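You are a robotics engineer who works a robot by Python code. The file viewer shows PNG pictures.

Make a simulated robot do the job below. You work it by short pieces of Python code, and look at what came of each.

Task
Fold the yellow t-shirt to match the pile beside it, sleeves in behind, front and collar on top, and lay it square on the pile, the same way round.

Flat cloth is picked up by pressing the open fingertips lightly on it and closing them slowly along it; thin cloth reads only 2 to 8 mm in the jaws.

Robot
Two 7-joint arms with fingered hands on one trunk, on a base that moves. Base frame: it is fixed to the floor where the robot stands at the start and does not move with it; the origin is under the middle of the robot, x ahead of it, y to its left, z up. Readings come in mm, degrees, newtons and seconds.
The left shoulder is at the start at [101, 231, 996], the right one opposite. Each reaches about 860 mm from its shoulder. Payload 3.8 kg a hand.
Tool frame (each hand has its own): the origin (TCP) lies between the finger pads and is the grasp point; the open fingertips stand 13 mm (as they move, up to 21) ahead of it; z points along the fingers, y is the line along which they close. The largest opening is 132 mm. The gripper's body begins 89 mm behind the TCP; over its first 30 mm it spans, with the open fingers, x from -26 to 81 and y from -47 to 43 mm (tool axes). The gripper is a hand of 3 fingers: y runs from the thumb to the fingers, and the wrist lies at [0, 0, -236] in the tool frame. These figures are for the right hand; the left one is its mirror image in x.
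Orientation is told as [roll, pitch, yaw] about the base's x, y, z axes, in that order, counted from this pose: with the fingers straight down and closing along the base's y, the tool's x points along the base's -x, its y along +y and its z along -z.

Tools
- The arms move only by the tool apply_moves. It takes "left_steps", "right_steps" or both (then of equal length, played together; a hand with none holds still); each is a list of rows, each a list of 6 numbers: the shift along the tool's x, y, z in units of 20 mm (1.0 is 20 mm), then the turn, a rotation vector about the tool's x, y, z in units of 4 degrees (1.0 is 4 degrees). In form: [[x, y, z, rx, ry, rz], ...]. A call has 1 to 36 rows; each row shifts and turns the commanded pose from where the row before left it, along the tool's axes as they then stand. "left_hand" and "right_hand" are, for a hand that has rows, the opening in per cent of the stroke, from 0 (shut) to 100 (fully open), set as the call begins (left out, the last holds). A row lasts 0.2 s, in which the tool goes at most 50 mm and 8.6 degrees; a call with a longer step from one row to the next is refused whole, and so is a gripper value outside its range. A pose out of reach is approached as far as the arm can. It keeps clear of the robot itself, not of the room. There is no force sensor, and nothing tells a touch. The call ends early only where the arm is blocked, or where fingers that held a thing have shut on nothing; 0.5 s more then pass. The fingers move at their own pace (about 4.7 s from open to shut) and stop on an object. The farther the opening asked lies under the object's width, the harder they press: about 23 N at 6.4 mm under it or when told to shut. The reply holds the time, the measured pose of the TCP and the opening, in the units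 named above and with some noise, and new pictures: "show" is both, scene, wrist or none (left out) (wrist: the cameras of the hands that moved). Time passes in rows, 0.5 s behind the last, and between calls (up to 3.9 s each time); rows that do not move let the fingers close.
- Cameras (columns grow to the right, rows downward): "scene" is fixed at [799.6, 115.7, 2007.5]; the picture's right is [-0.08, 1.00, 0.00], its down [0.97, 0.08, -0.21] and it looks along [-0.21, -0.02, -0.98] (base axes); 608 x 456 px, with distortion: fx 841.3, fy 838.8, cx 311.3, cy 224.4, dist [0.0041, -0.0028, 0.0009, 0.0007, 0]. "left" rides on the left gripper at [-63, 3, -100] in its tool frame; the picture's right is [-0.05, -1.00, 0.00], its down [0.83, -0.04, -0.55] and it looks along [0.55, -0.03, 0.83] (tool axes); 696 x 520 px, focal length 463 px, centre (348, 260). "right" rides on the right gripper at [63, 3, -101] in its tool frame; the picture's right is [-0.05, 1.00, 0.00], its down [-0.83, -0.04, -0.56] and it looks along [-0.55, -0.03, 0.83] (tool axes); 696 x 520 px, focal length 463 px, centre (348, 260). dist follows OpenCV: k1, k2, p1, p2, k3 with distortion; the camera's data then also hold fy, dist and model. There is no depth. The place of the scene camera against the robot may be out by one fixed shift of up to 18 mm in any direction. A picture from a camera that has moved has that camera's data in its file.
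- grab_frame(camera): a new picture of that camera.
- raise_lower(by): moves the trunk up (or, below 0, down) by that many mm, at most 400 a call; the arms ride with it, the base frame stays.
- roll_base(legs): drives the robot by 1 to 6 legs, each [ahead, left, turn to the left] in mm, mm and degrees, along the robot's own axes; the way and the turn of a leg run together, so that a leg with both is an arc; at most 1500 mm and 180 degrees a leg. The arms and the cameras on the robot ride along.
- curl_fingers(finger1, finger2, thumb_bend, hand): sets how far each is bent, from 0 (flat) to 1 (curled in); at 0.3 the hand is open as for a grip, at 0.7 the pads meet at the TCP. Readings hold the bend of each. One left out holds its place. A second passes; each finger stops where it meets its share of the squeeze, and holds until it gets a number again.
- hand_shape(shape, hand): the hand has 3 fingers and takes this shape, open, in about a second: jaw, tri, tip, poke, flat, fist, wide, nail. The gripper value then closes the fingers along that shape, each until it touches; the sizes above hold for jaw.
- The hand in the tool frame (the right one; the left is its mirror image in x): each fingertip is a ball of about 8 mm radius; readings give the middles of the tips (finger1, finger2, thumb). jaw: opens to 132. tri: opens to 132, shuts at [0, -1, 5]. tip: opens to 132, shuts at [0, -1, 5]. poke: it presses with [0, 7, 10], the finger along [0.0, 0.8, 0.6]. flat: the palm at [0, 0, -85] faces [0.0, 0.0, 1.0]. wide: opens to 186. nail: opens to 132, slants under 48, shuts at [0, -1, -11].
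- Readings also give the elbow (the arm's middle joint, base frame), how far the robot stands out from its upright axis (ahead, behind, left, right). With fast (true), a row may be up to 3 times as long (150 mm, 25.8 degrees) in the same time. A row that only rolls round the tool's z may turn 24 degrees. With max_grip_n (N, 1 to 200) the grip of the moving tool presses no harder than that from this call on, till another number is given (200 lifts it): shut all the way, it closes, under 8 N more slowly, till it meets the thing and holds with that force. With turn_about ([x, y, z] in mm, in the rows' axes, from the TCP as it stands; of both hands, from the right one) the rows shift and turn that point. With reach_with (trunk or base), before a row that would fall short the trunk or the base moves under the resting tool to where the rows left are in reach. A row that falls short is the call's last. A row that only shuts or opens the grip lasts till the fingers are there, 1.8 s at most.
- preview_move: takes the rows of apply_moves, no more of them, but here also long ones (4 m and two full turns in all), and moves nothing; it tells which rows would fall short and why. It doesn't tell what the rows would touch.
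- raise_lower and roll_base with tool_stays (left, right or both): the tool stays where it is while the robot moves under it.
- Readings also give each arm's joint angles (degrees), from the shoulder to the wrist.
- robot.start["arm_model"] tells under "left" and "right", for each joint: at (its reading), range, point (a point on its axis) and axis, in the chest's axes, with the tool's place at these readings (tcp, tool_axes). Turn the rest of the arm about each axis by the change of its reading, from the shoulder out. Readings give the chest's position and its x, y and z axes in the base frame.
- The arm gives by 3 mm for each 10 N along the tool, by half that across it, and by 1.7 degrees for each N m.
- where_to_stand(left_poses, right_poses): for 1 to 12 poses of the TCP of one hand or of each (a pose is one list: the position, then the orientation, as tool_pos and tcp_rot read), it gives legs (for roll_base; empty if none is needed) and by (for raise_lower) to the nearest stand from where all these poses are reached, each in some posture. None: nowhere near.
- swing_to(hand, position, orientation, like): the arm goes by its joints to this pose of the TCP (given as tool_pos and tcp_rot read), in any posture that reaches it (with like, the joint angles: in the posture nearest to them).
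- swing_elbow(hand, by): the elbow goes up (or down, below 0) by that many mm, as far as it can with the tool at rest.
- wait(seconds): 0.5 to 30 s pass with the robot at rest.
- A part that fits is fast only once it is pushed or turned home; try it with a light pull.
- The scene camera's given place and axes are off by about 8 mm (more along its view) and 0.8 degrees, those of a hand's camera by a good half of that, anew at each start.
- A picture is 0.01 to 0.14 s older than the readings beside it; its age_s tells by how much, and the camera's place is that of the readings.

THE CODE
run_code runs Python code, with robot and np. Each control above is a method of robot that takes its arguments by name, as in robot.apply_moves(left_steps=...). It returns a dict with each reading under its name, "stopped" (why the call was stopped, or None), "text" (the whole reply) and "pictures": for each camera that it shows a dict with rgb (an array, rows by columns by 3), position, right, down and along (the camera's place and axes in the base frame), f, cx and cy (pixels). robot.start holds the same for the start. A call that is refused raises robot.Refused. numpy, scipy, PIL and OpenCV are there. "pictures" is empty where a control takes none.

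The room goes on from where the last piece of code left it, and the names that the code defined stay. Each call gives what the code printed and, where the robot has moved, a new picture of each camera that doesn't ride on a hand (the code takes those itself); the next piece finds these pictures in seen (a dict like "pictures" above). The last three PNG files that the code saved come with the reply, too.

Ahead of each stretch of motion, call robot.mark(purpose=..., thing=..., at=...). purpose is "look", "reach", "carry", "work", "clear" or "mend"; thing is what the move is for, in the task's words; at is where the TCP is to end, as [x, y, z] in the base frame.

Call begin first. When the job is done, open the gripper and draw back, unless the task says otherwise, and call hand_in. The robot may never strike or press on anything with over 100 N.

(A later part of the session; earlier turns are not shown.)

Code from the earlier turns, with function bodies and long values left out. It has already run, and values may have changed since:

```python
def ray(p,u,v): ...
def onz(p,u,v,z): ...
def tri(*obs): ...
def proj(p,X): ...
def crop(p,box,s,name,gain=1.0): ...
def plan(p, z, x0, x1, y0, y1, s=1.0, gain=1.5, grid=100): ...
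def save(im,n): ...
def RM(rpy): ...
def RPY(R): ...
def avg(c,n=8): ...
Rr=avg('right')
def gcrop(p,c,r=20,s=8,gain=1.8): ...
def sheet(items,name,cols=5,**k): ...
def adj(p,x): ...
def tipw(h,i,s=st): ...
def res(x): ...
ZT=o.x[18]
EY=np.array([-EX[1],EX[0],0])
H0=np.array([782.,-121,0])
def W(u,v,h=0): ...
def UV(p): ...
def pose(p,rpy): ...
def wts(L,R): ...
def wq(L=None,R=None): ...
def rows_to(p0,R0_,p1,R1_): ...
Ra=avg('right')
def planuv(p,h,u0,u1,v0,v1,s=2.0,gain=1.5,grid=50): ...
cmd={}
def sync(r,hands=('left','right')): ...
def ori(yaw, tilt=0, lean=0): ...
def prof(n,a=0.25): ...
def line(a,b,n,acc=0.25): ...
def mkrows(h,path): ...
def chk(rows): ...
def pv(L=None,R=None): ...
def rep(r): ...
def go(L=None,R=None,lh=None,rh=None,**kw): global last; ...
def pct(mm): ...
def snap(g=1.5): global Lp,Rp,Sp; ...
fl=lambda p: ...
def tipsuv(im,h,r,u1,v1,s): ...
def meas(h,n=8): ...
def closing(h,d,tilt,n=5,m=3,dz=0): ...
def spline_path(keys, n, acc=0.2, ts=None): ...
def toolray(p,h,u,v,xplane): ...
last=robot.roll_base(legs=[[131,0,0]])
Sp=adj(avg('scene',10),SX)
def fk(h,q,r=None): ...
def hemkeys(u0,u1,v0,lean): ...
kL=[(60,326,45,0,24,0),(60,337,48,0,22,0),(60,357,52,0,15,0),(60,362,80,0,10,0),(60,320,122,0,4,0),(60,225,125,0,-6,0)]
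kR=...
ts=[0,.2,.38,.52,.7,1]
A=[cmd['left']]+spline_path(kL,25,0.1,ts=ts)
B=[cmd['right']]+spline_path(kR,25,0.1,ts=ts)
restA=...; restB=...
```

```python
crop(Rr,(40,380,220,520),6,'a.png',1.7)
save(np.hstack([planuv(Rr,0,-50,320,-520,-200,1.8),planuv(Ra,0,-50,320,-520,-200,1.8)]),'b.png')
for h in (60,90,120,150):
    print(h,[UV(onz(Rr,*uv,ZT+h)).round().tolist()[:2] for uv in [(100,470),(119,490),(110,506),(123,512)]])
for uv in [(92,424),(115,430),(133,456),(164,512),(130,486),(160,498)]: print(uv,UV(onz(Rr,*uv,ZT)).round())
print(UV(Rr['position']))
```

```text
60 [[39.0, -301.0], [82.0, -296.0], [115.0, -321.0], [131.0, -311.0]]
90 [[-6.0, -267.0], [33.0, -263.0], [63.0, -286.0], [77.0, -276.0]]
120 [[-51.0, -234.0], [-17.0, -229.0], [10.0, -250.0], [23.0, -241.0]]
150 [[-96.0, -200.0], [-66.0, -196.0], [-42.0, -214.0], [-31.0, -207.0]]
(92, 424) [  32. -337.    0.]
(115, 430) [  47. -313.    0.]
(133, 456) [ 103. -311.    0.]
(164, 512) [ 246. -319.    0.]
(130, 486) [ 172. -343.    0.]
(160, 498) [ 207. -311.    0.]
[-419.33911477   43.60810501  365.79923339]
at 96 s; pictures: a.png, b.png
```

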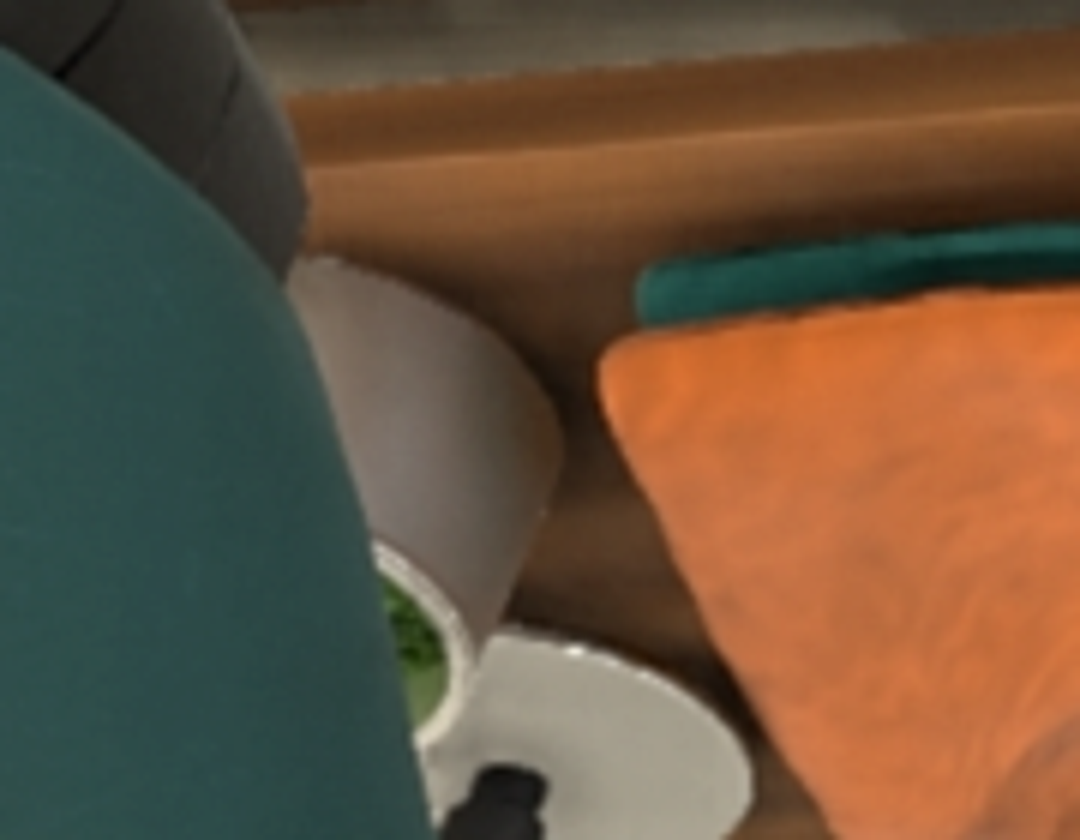

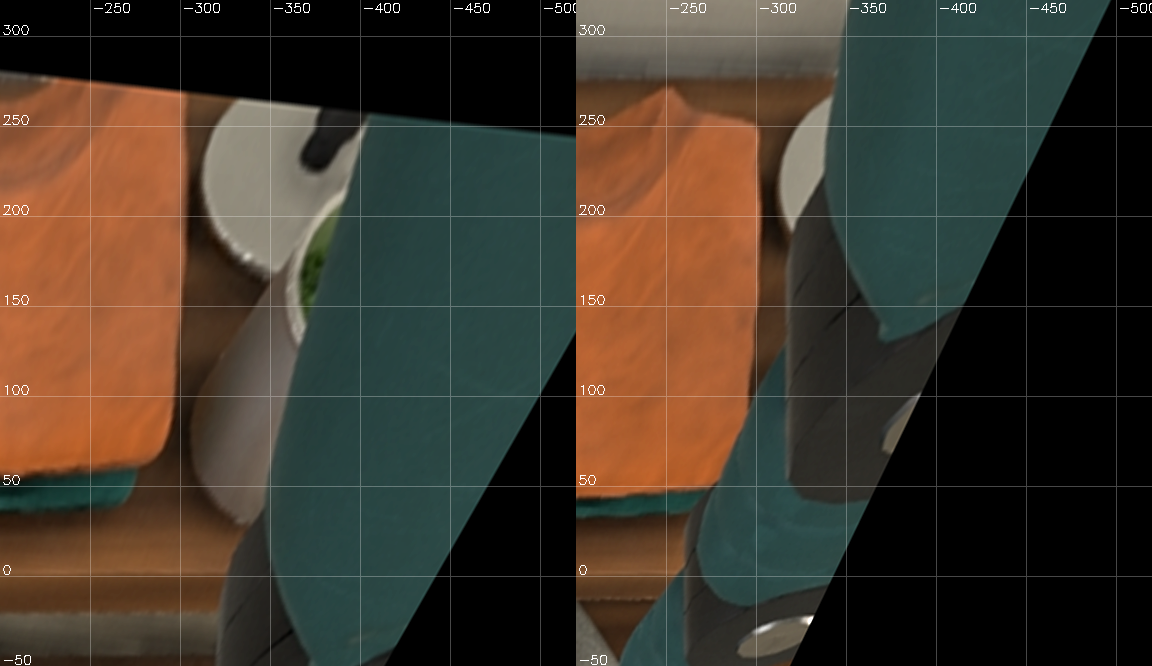

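```python
HALF=57.5
def pair(keys,n,acc=0.2,ts=None):
    # keys: (u,v,h,yaw,tilt,leanR,leanL) of the midpoint between the hands
    from scipy.interpolate import PchipInterpolator
    K=np.array(keys,float);t=np.linspace(0,1,len(K)) if ts is None else np.array(ts)
    f=PchipInterpolator(t,K) if len(K)>2 else (lambda s:K[0]+(K[1]-K[0])*s)
    L=[];R=[]
    for s in prof(n,acc):
        u,v,h,y,tl,lr,ll=f(s);d=HALF*np.array([np.cos(np.radians(y)),np.sin(np.radians(y))])
        L.append((W(u+d[0],v+d[1],h),ori(y,tl,ll)));R.append((W(u-d[0],v-d[1],h),ori(y,tl,lr)))
    return L,R
grasp=[(3,209,21,-1.5,-12,0,0)]
lift=[(3,229,21,-1.5,-12,0,0),(3,240,110,-1.5,-4,-5,-3),(3,238,205,3,5,-14,-10),(10,205,250,40,22,-10,-6),(20,140,255,90,40,0,0)]
lay=[(20,125,255,90,40,0,0),(215,125,250,90,40,0,0),(215,125,222,90,40,0,0),(125,125,138,90,48,0,0),(35,125,55,90,55,0,0),(-20,125,70,90,55,0,0)]
G=pair([grasp[0],grasp[0]],1);Lf=pair(lift,14);Ly=pair(lay,16)
pv(G[0]+Lf[0]+Ly[0],G[1]+Lf[1]+Ly[1])
```

```text
L 31 (np.float64(105.5), np.float64(17.0))
R 31 (np.float64(104.6), np.float64(16.8))
right hand would fall short: row 30, 31 (row 30: joint 4, 6 at its end (1 is at the shoulder); short by 6.0 mm and 0.0 degrees; the last pose is in reach with the trunk moved by 50.0 mm; with reach_with the robot looks for a place from which the rows are in reach)
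left fingertips at the last pose, as now bent (base frame): [[735.0, 71.0, 844.0], [737.0, 47.0, 844.0], [768.0, 61.0, 891.0]]
right fingertips at the last pose, as now bent (base frame): [[745.0, -68.0, 844.0], [744.0, -44.0, 844.0], [777.0, -53.0, 892.0]]
at 96 s; pictures: scene
```

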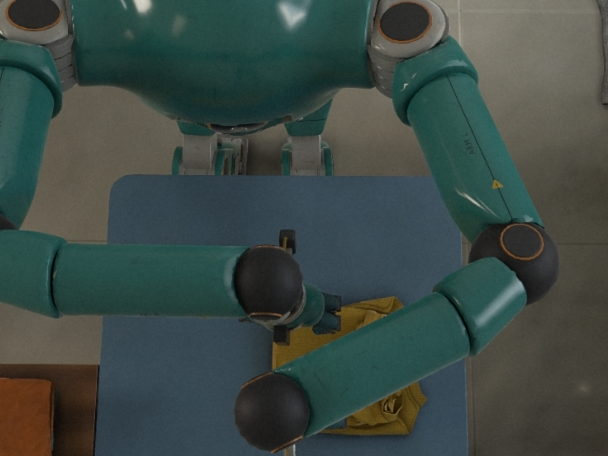

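```python
lay2=[(20,125,255,90,40,0,0)]+[(k[0]+50,)+k[1:] for k in lay[1:]]
Ly=pair(lay2,16);pv(G[0]+Lf[0]+Ly[0],G[1]+Lf[1]+Ly[1])
gL=(W(60.5,211.5,19.5),ori(-1.5,-12));gR=(W(-54.5,207.5,19.5),ori(-1.5,-12))
A=spline_path([(60,225,125,0,-6,0),(60.5,213,60,-1.5,-11,0),(60.5,211.5,19.5,-1.5,-12,0)],10,0.35,ts=[0,.6,1])
B=spline_path([(-54,222,125,0,-6,-3),(-54.5,209,60,-1.5,-11,0),(-54.5,207.5,19.5,-1.5,-12,0)],10,0.35,ts=[0,.6,1])
if pv(A,B): go(A,B);snap()
```

```text
L 31 (np.float64(105.5), np.float64(17.0))
R 31 (np.float64(104.6), np.float64(16.8))
every row is in reach
left fingertips at the last pose, as now bent (base frame): [[785.0, 75.0, 844.0], [787.0, 51.0, 844.0], [818.0, 65.0, 892.0]]
right fingertips at the last pose, as now bent (base frame): [[795.0, -64.0, 844.0], [793.0, -40.0, 844.0], [826.0, -50.0, 892.0]]
L 10 (np.float64(16.9), np.float64(1.4))
R 10 (np.float64(16.9), np.float64(1.7))
every row is in reach
left fingertips at the last pose, as now bent (base frame): [[837.0, 123.0, 820.0], [813.0, 122.0, 820.0], [827.0, 67.0, 809.0]]
right fingertips at the last pose, as now bent (base frame): [[698.0, 110.0, 820.0], [722.0, 111.0, 820.0], [713.0, 54.0, 809.0]]
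left uvh [ 60.3 211.1  22. ] err [-0.2 -0.4  2.5] [-0.1 -0.3 -0.1] w 40.9 tips [[-11.9, 28.6, 5.9], [12.2, 28.6, 4.8], [-0.1, -29.5, 3.8]] j [132.8, 47.2, -84.7, 87.6, -81.2, 98.0, -22.9]
right uvh [-54.4 207.2  21.9] err [ 0.1 -0.3  2.4] [-0.1 -0.  -0.3] w 40.9 tips [[11.8, 28.2, 5.0], [-11.5, 28.1, 5.3], [0.2, -28.9, 3.9]] j [136.3, 41.2, -82.9, 104.5, 104.0, -72.6, 3.8]
t 98.2 stopped None chest [342.0, -25.0, 978.4]
at 98 s; pictures: scene, a.png
```

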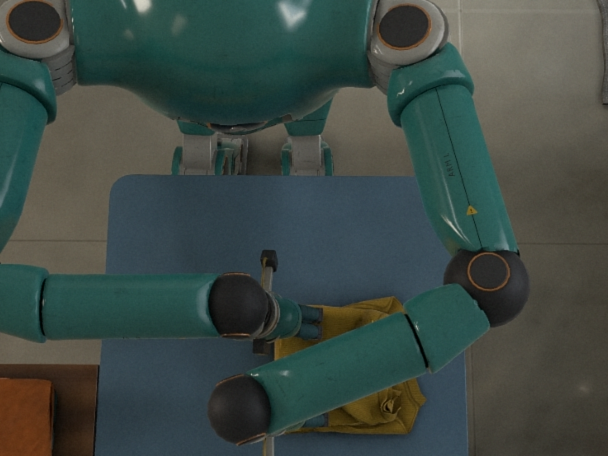

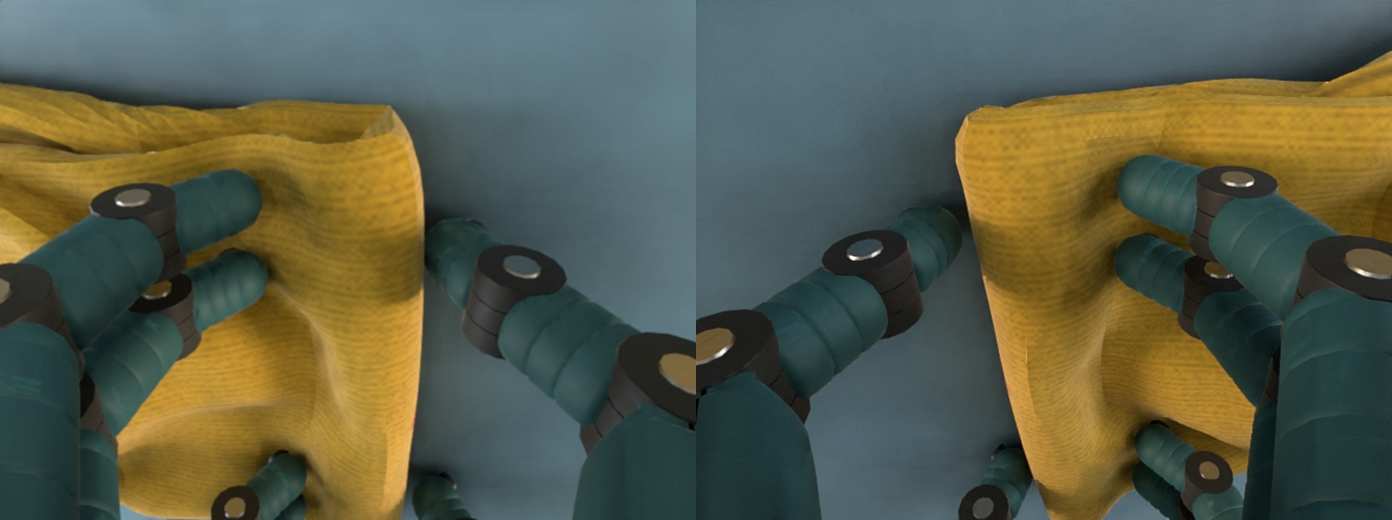

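```python
go(closing('left',17,0,n=6,m=3,dz=1),closing('right',17,0,n=6,m=3,dz=1),0,0);snap()
```

```text
left uvh [ 60.5 228.5  23.1] err [-0.5  0.   2.6] [ 0.  -0.3 -0.1] w 3.6 tips [[-12.1, 8.3, 4.8], [12.4, 7.3, 5.7], [-0.1, -13.8, 4.1]] j [132.5, 49.8, -84.6, 89.4, -81.4, 98.2, -23.9]
right uvh [-54.7 225.5  23.8] err [-0.7  1.   3.3] [ 0.1 -0.1 -0.2] w 2.3 tips [[11.9, 7.3, 6.0], [-12.3, 7.9, 6.3], [0.2, -14.2, 5.3]] j [136.7, 38.3, -82.6, 101.8, 103.9, -72.8, 4.1]
t 100.6 stopped None chest [341.7, -24.8, 978.3]
at 101 s; pictures: scene, a.png
```

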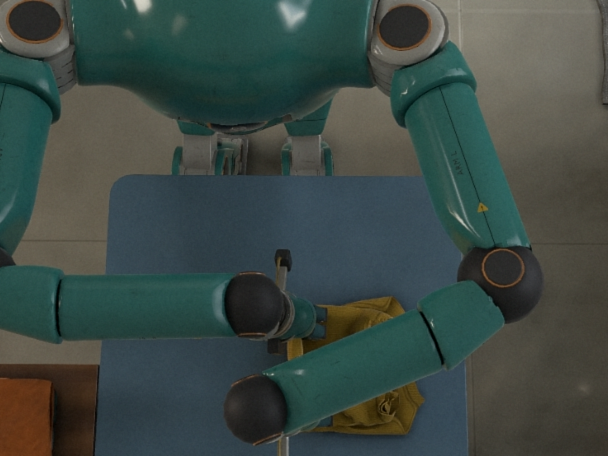

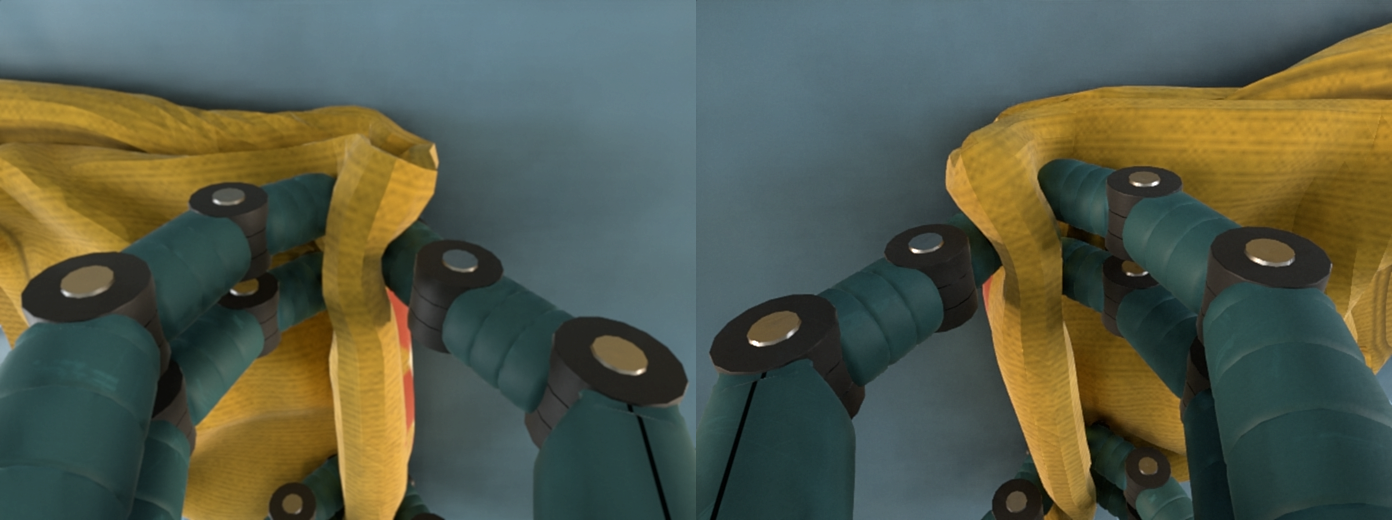

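```python
print(UV(cmd['left'][0]),UV(cmd['right'][0]))
lift=[(3.5,226.5,20.5,-1.5,-12,0,0),(3.5,240,110,-1.5,-5,-5,-3),(3.5,240,205,2,4,-14,-10),(10,205,250,42,22,-10,-6),(20,140,256,90,38,0,0)]
LL,LR=pair(lift,32,0.15,ts=[0,.24,.48,.73,1])
if pv(LL,LR):
    robot.mark(purpose='carry',thing='folded yellow t-shirt to the pile',at=fl(W(35,-128,55)))
    go(LL[:16],LR[:16]);snap()
```

```text
[ 60.94500812 228.49417452  20.5       ] [-54.05499188 224.49417452  20.5       ]
L 32 (np.float64(16.3), np.float64(7.8))
R 32 (np.float64(16.3), np.float64(7.8))
every row is in reach
left fingertips at the last pose, as now bent (base frame): [[783.0, 90.0, 1048.0], [785.0, 66.0, 1047.0], [800.0, 79.0, 1061.0]]
right fingertips at the last pose, as now bent (base frame): [[793.0, -50.0, 1048.0], [792.0, -26.0, 1047.0], [808.0, -37.0, 1061.0]]
left uvh [ 59.8 243.  211.4] err [-1.2  0.4  1.4] [ 0.   0.2 -0.3] w 4.0 tips [[-12.4, 7.4, 5.0], [12.0, 6.1, 5.0], [-0.1, -13.8, 4.1]] j [144.9, 62.2, -72.8, 88.3, -72.3, 101.1, -25.1]
right uvh [-54.4 236.5 211. ] err [-0.6 -0.2  1. ] [ 0.3 -0.3  0.1] w 2.5 tips [[12.4, 6.8, 5.4], [-12.2, 5.9, 4.2], [0.3, -14.3, 4.0]] j [161.1, 27.6, -79.7, 80.5, 112.0, -99.7, -5.7]
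t 104.7 stopped None chest [342.0, -24.9, 978.5]
at 105 s; pictures: scene, a.png
```

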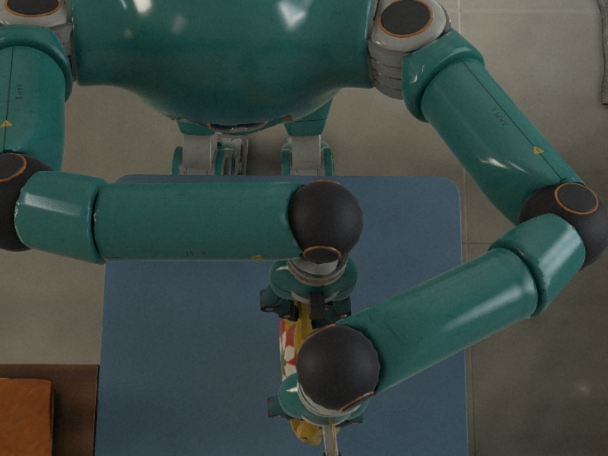

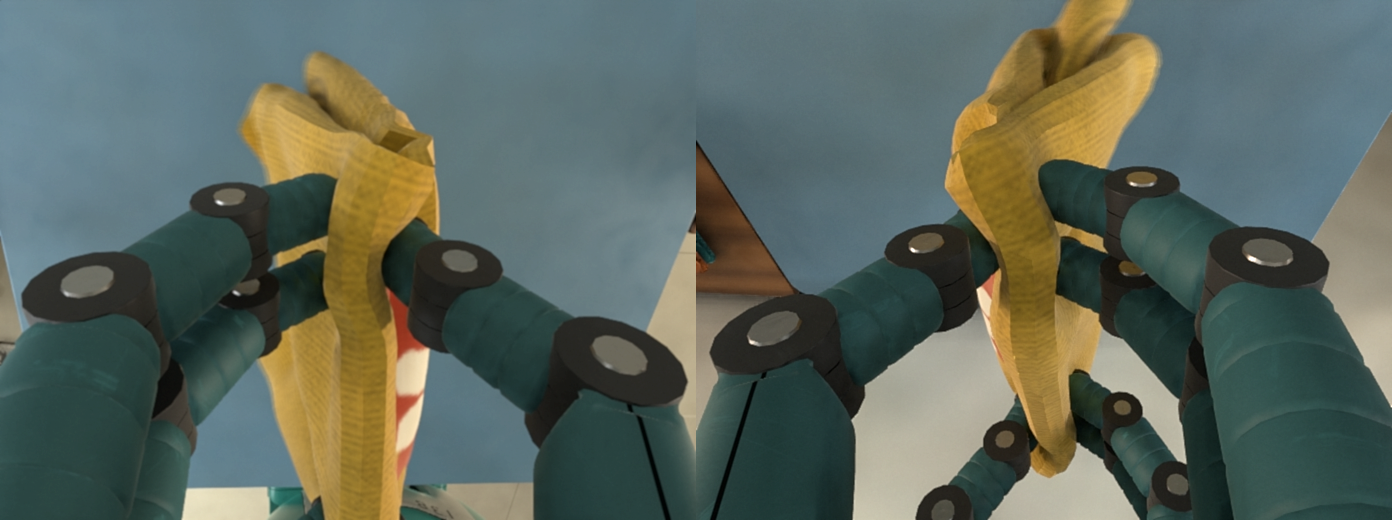

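```python
go(LL[16:],LR[16:]);snap()
save(np.clip(np.hstack([Lp['rgb'],Rp['rgb']])*1.5,0,255).astype(np.uint8),'b.png')
crop(Sp,(120,260,400,456),4,'c.png',1.8)
print(UV(list(last['robot x, y, heading'][:2])+[0]),last['robot x, y, heading'],last['stands out'],UV(last['right_elbow']))
```

```text
left uvh [ 20.  197.4 257. ] err [ 0.  -0.1  1. ] [ 0.  -0.2  0.1] w 3.6 tips [[-12.4, 7.4, 5.0], [12.0, 6.1, 5.0], [0.1, -13.4, 3.6]] j [156.4, 61.9, -75.1, 112.4, -88.2, 96.6, 83.9]
right uvh [ 19.3  82.6 256.4] err [-0.7  0.1  0.4] [0.  0.  0.2] w 2.3 tips [[11.9, 5.6, 4.9], [-12.2, 5.9, 4.2], [-0.7, -12.9, 3.9]] j [154.8, 57.1, -72.5, 109.8, 90.3, -98.6, -94.6]
t 109.4 stopped None chest [342.2, -25.0, 978.8]
[-491.91995786  124.90110113 -799.10076661] [282.3, -32.2, 4.0] [540.0, 290.0, 420.0, 400.0] [-139.5238201  -208.40610266  375.09923339]
at 110 s; pictures: scene, a.png, b.png, c.png
```

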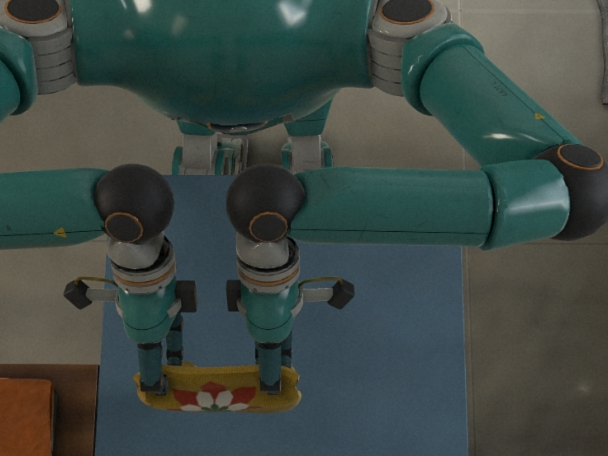

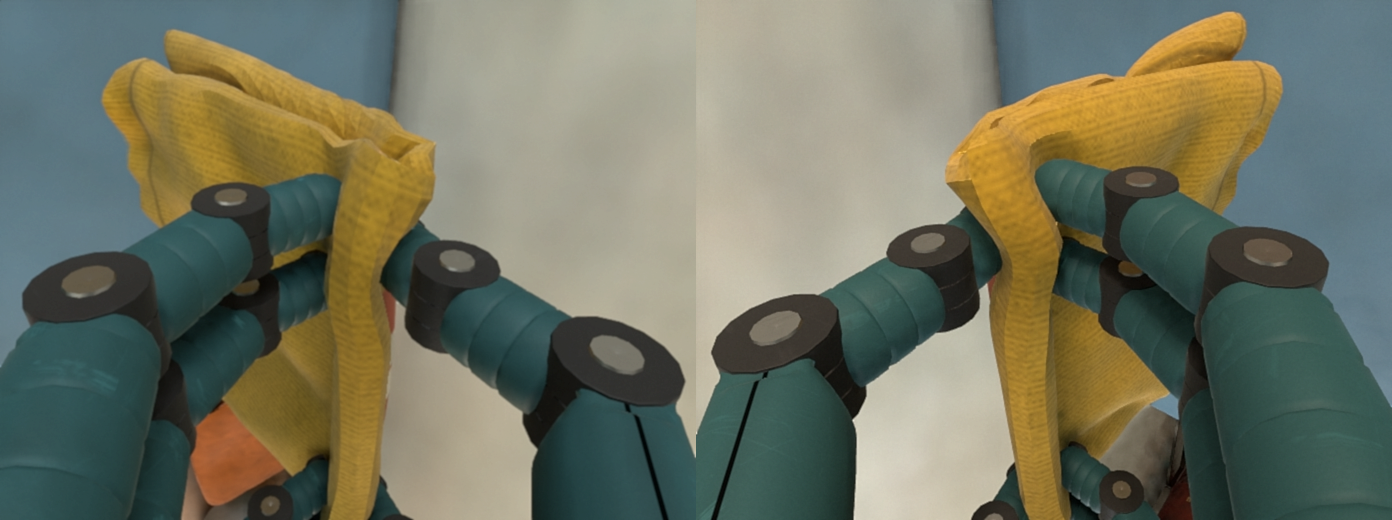

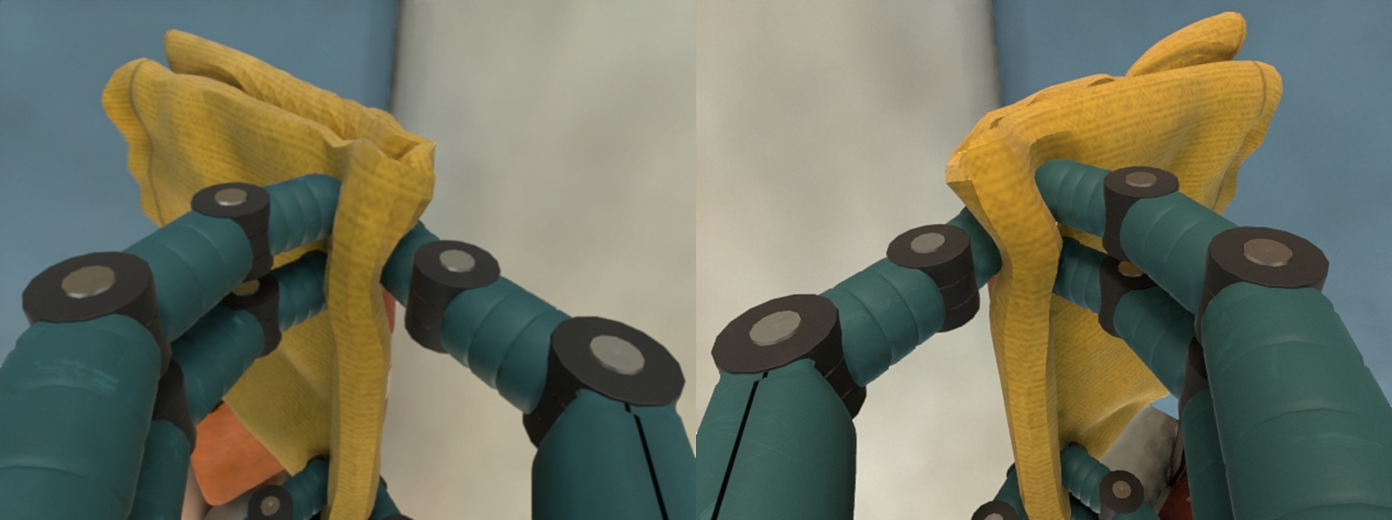

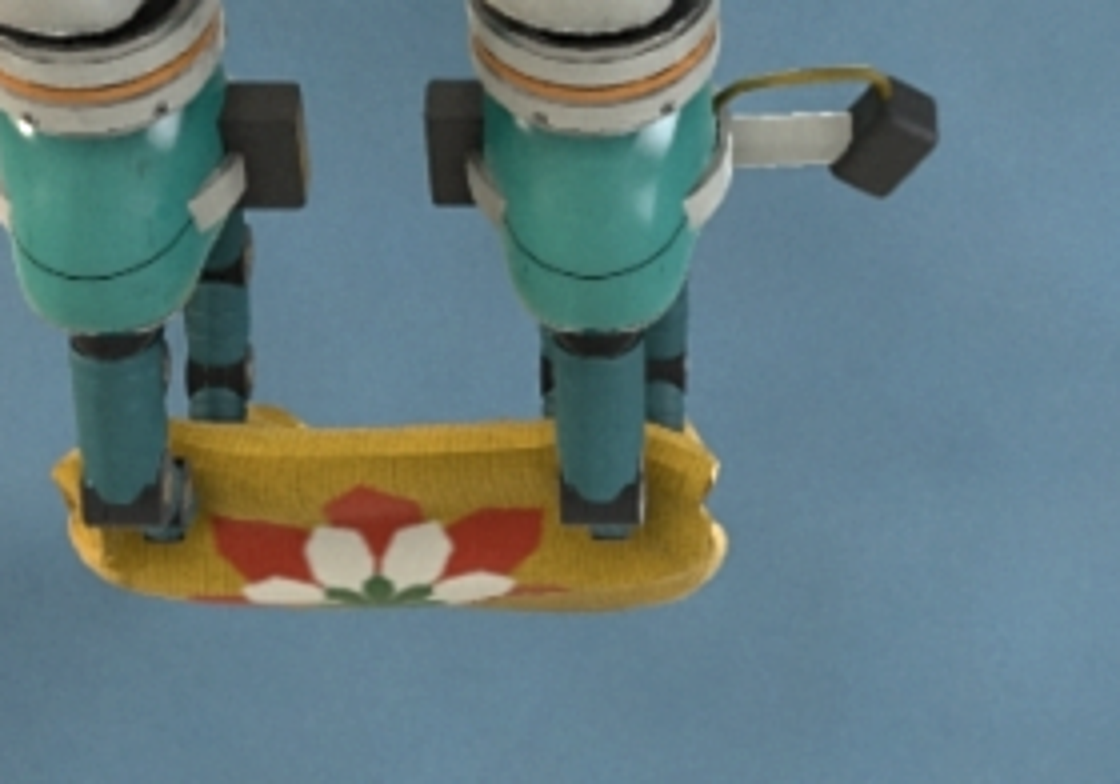

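```python
def onv(p,uv,v):
    o,d=ray(p,*uv);t=(v-(o-H0)@EY)/(d@EY);return UV(o+t*d).round()
print('L shoulder',onv(Lp,(170,33),228),'L hem',onv(Lp,(103,90),220),'R shoulder',onv(Rp,(545,17),52),'R hem',onv(Rp,(585,80),60))
last=robot.roll_base(legs=[[-48,-322,0]]);sync(last);rep(last)
print(UV(list(last['robot x, y, heading'][:2])+[0]),last['robot x, y, heading'])
print(RPY(cmd['left'][1]),RPY(ori(90,38)))
snap()
crop(Lp,(150,300,560,520),3,'b.png',1.6);crop(Sp,(0,260,200,456),4,'c.png',1.8)
```

```text
L shoulder [ 28. 228. 126.] L hem [-11. 220. 172.] R shoulder [40. 52. 72.] R hem [ -4.  60. 158.]
left uvh [ 14.7 171.  256.5] err [0. 0. 0.] [0. 0. 0.] w 3.6 tips [[-12.4, 7.4, 5.0], [12.0, 6.1, 5.0], [0.1, -13.4, 3.6]] j [156.4, 61.9, -75.1, 112.4, -88.2, 96.6, 83.8]
right uvh [ 14.6  57.5 256.7] err [0. 0. 0.] [0. 0. 0.] w 2.3 tips [[11.9, 5.6, 4.9], [-12.2, 5.9, 4.2], [-0.7, -12.9, 3.9]] j [154.8, 56.9, -72.6, 109.8, 90.3, -98.6, -94.7]
t 113.2 stopped stopped in leg 1: the robot was blocked (the scanner: something stands in the base's way); the commanded pose is now the measured one chest [339.4, -51.2, 978.8]
[-493.2475232   103.94215148 -799.10076661] [282.5, -53.2, 4.0]
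[-3.81000000e+01  1.27222187e-14  9.41000000e+01] [-38.     0.    94.17]
at 113 s; pictures: scene, a.png, b.png, c.png
```

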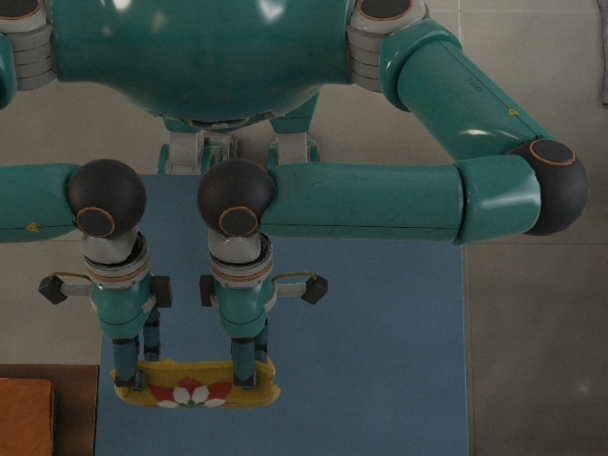

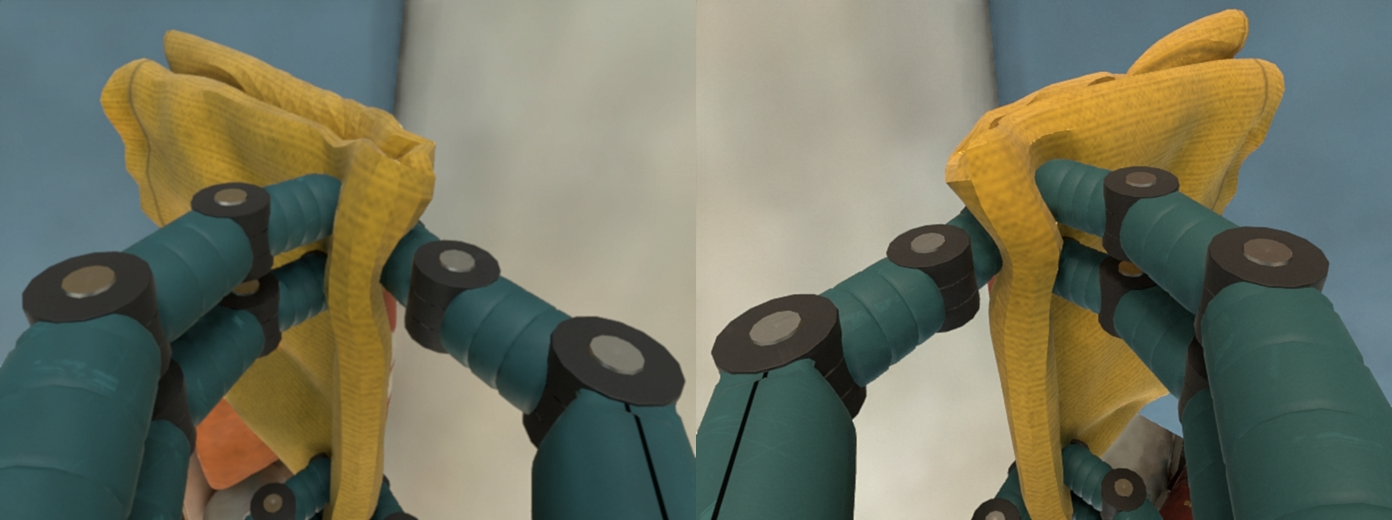

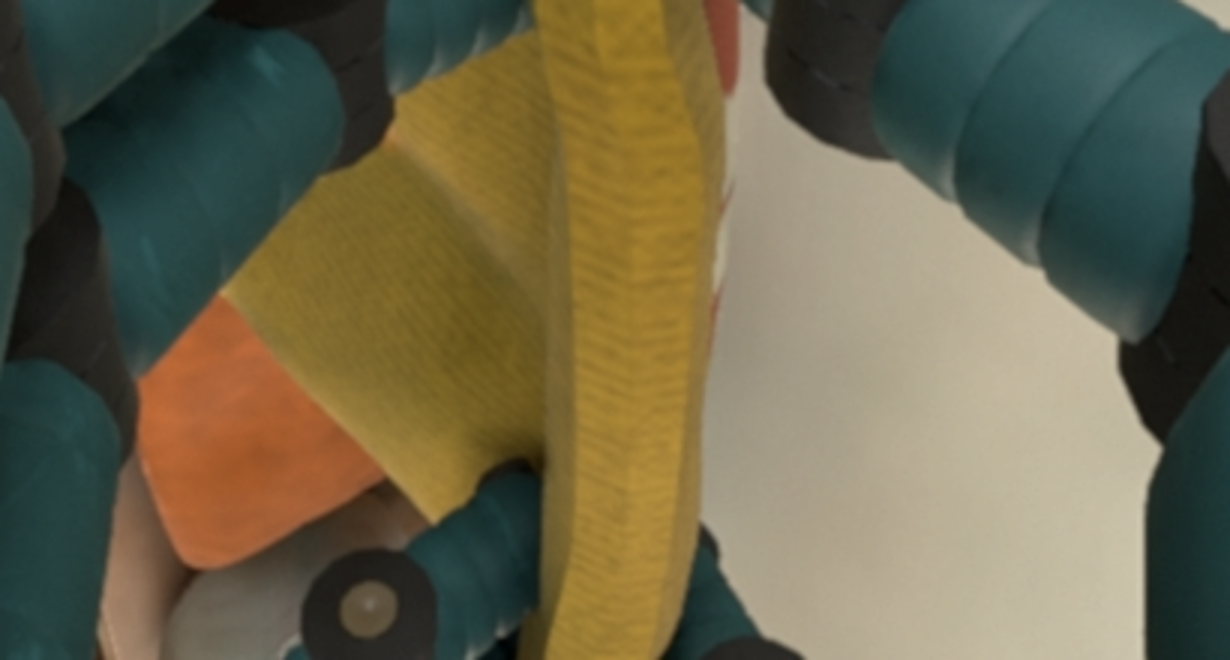

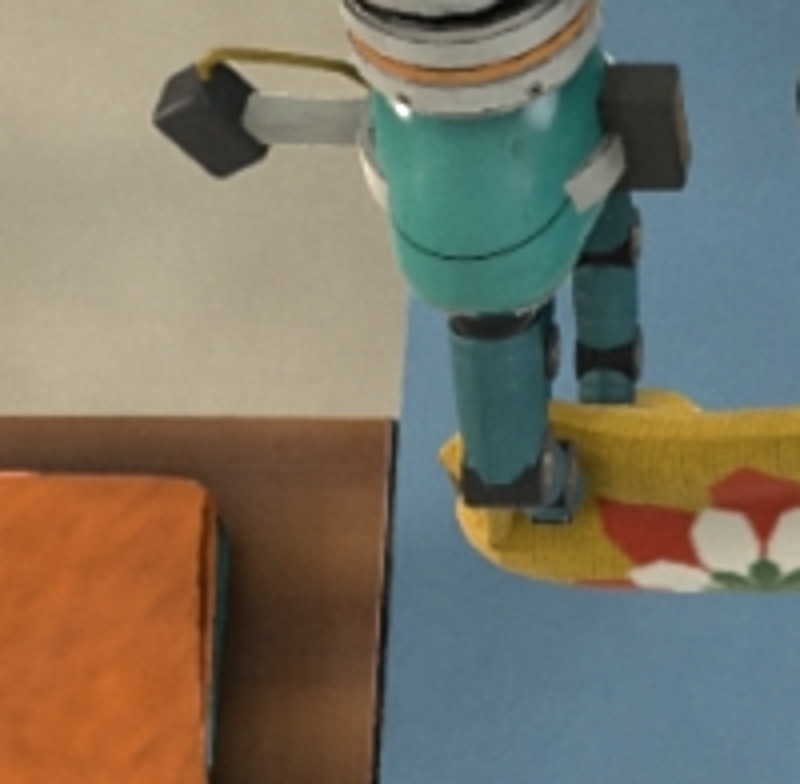

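```python
print(wq(L=[pose(W(215,-128,250),RPY(ori(90,38)))],R=[pose(W(215,-243,250),RPY(ori(90,38)))]))
last=robot.roll_base(legs=[[-65,-5,0],[12,-295,0]]);sync(last);rep(last)
print(UV(list(last['robot x, y, heading'][:2])+[0]),last['robot x, y, heading'])
print(RPY(cmd['left'][1]),RPY(ori(90,38)))
snap()
crop(Lp,(150,300,560,520),3,'b.png',1.6);crop(Sp,(0,260,200,456),4,'c.png',1.8)
```

```text
([[300.0, -450.0, 0.0]], 0.0)
left uvh [ -39.6 -127.3  256.3] err [0. 0. 0.] [0. 0. 0.] w 3.6 tips [[-12.4, 7.4, 5.0], [12.0, 6.1, 5.0], [0.1, -13.4, 3.6]] j [156.4, 61.9, -75.1, 112.4, -88.1, 96.6, 83.8]
right uvh [ -39.7 -240.7  256.3] err [0. 0. 0.] [0. 0. 0.] w 2.3 tips [[11.9, 5.6, 4.9], [-12.2, 5.9, 4.2], [-0.7, -12.9, 3.9]] j [154.8, 56.9, -72.6, 109.7, 90.3, -98.6, -94.6]
t 117.0 stopped None chest [307.0, -351.8, 978.9]
[-550.73218667 -197.67627214 -799.10076661] [247.1, -358.2, 4.1]
[-38.1   0.   94. ] [-38.     0.    94.17]
at 118 s; pictures: scene, a.png, b.png, c.png
```

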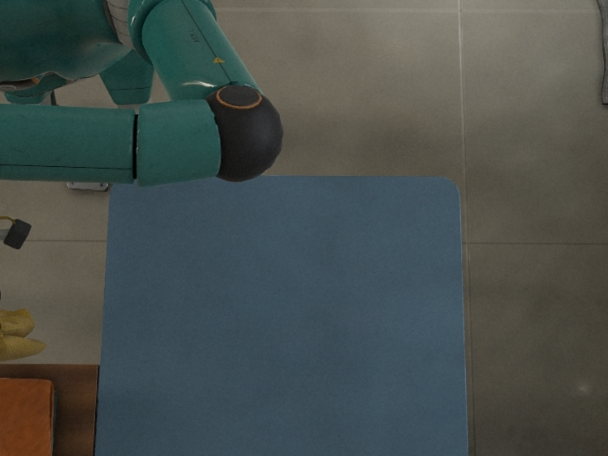

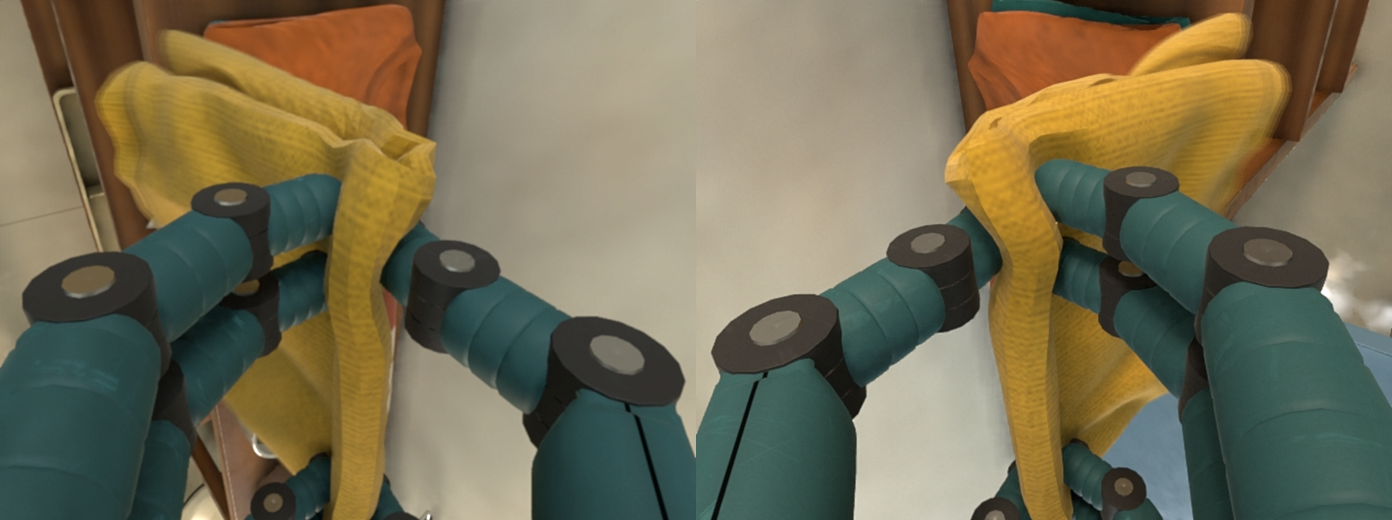

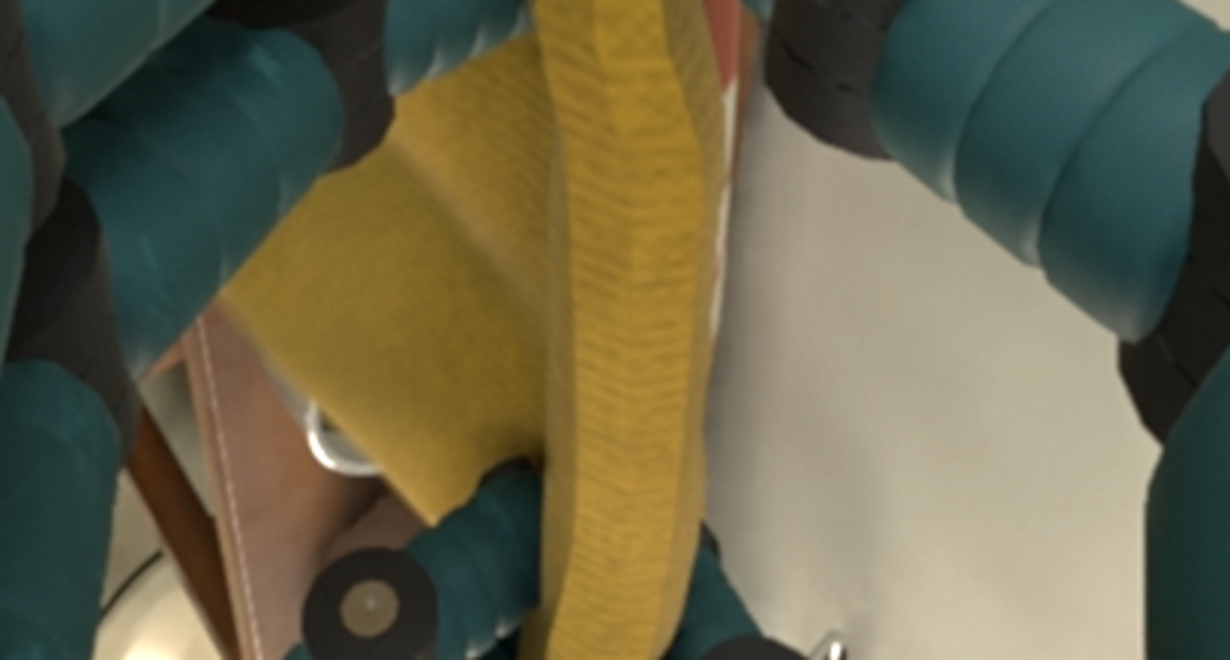

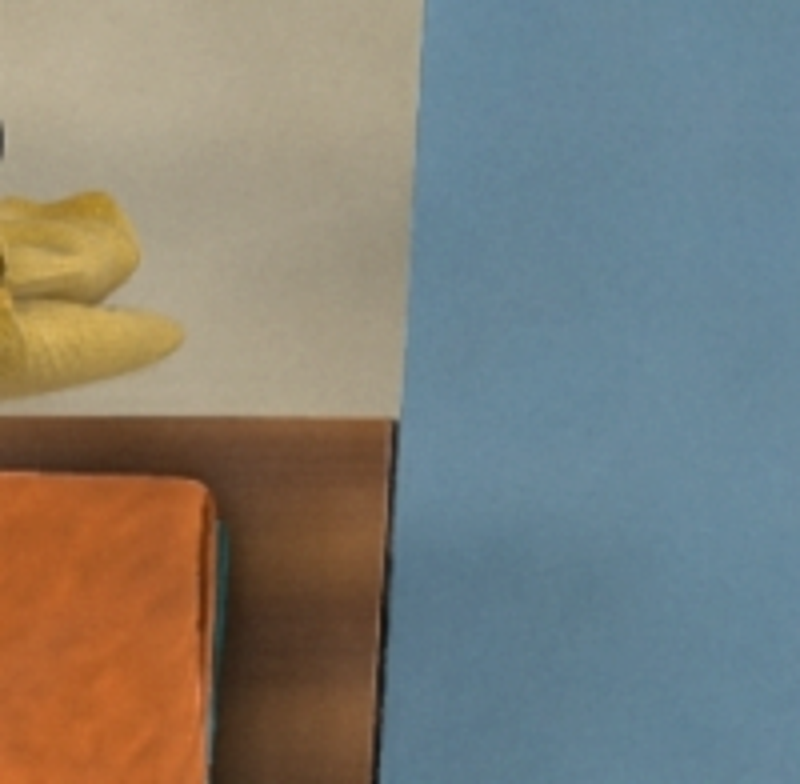

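```python
snap()
sheet([(Sp,(45,343)),(Lp,(167,32)),(Sp,(27,309)),(Lp,(101,92))],'b.png',cols=4,r=24,s=6,gain=1.5)
for n,obs in dict(sh=[(Sp,45,343),(Lp,167,32)],hem=[(Sp,27,309),(Lp,101,92)]).items():
    X,e=tri(*obs);print(n,e,UV(X).round(1))
save(np.hstack([planuv(Lp,31,-20,300,-330,-50,2.0),planuv(Rp,31,-20,300,-330,-50,2.0),planuv(Sp,31,-20,300,-330,-50,2.0)]),'c.png')
```

```text
sh [0.4, 0.4] [ -21.7 -101.4   93.1]
hem [0.3, 0.3] [ -62.4 -117.1  124.6]
at 118 s; pictures: a.png, b.png, c.png
```

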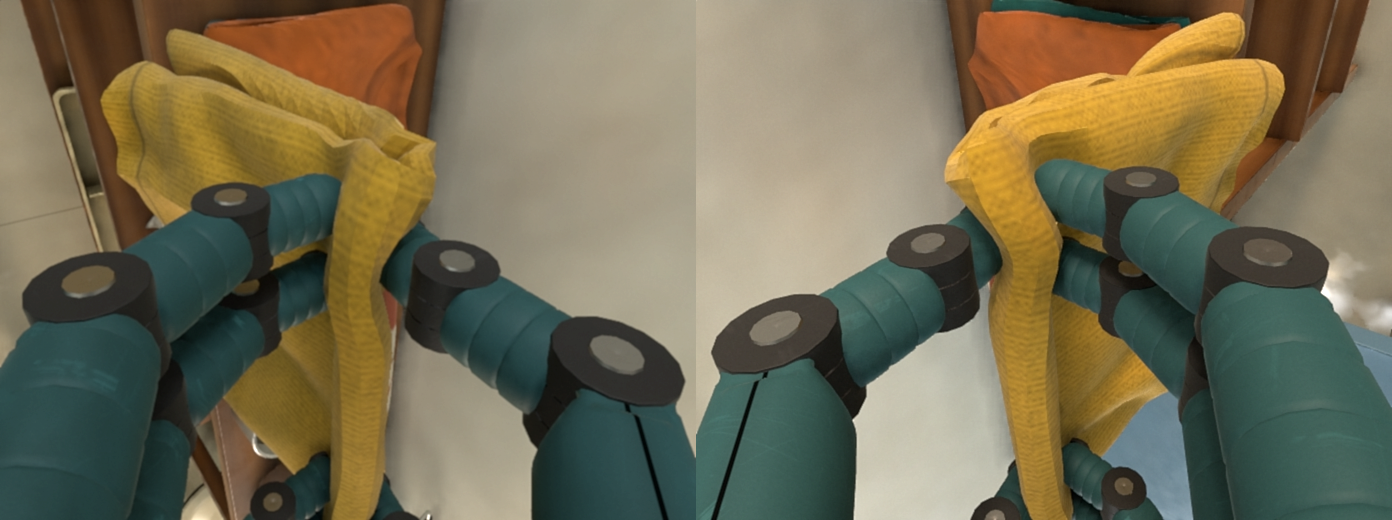

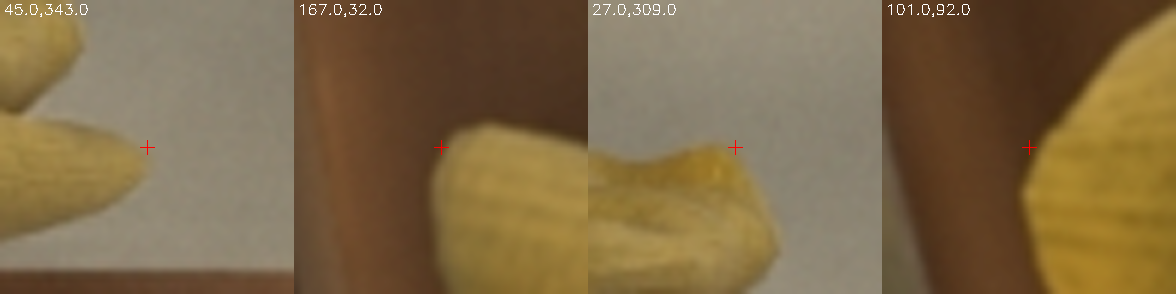

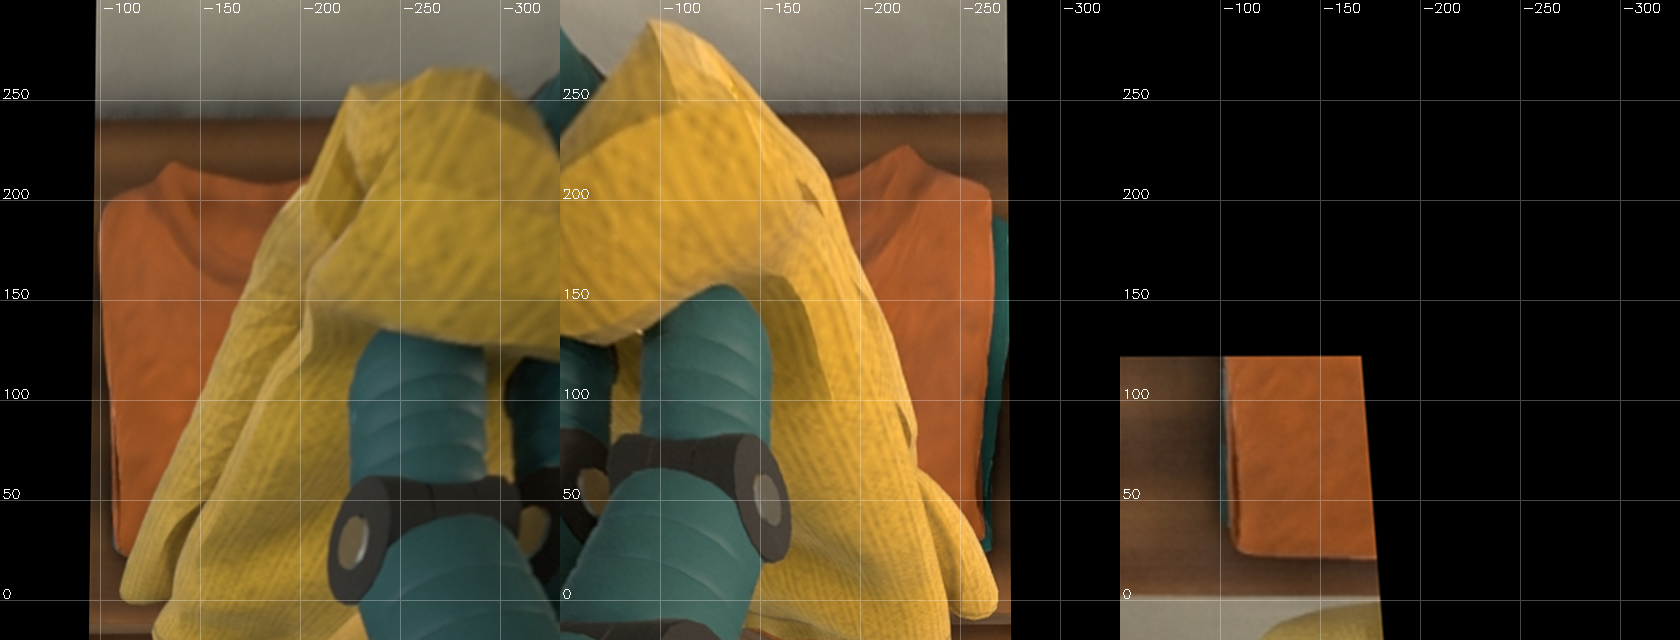

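```python
m=(UV(cmd['left'][0])+UV(cmd['right'][0]))/2;print(m,np.linalg.norm(cmd['left'][0]-cmd['right'][0]))
VP=-183.5
A,B=pair([(m[0],m[1],m[2],90,38,0,0),(95,VP,256,90,41,0,0)],12,0.4)
if pv(A,B):
    go(A,B);snap();crop(Lp,(150,250,600,520),3,'b.png',1.6)
```

```text
[ -39.63503416 -184.00501778  256.29923339] 113.48942682029899
L 12 (np.float64(18.7), np.float64(0.4))
R 12 (np.float64(18.7), np.float64(0.4))
every row is in reach
left fingertips at the last pose, as now bent (base frame): [[883.0, -228.0, 1047.0], [886.0, -252.0, 1048.0], [899.0, -239.0, 1061.0]]
right fingertips at the last pose, as now bent (base frame): [[894.0, -367.0, 1048.0], [892.0, -343.0, 1048.0], [907.0, -354.0, 1061.0]]
left uvh [  94.6 -127.   256.2] err [-0.4 -1.   0.2] [ 0.2  0.1 -0.2] w 3.6 tips [[-12.4, 7.4, 5.0], [12.0, 6.1, 5.0], [0.1, -13.6, 3.3]] j [150.4, 55.7, -79.6, 89.6, -99.0, 87.5, 66.5]
right uvh [  94.4 -240.9  256.1] err [-0.6  0.1  0.1] [0.  0.  0.1] w 2.3 tips [[11.9, 5.6, 4.9], [-12.2, 5.9, 4.2], [-0.7, -12.9, 3.9]] j [149.1, 51.1, -76.9, 86.7, 79.1, -89.3, -112.6]
t 120.7 stopped None chest [307.0, -352.3, 979.1]
at 121 s; pictures: scene, a.png, b.png
```

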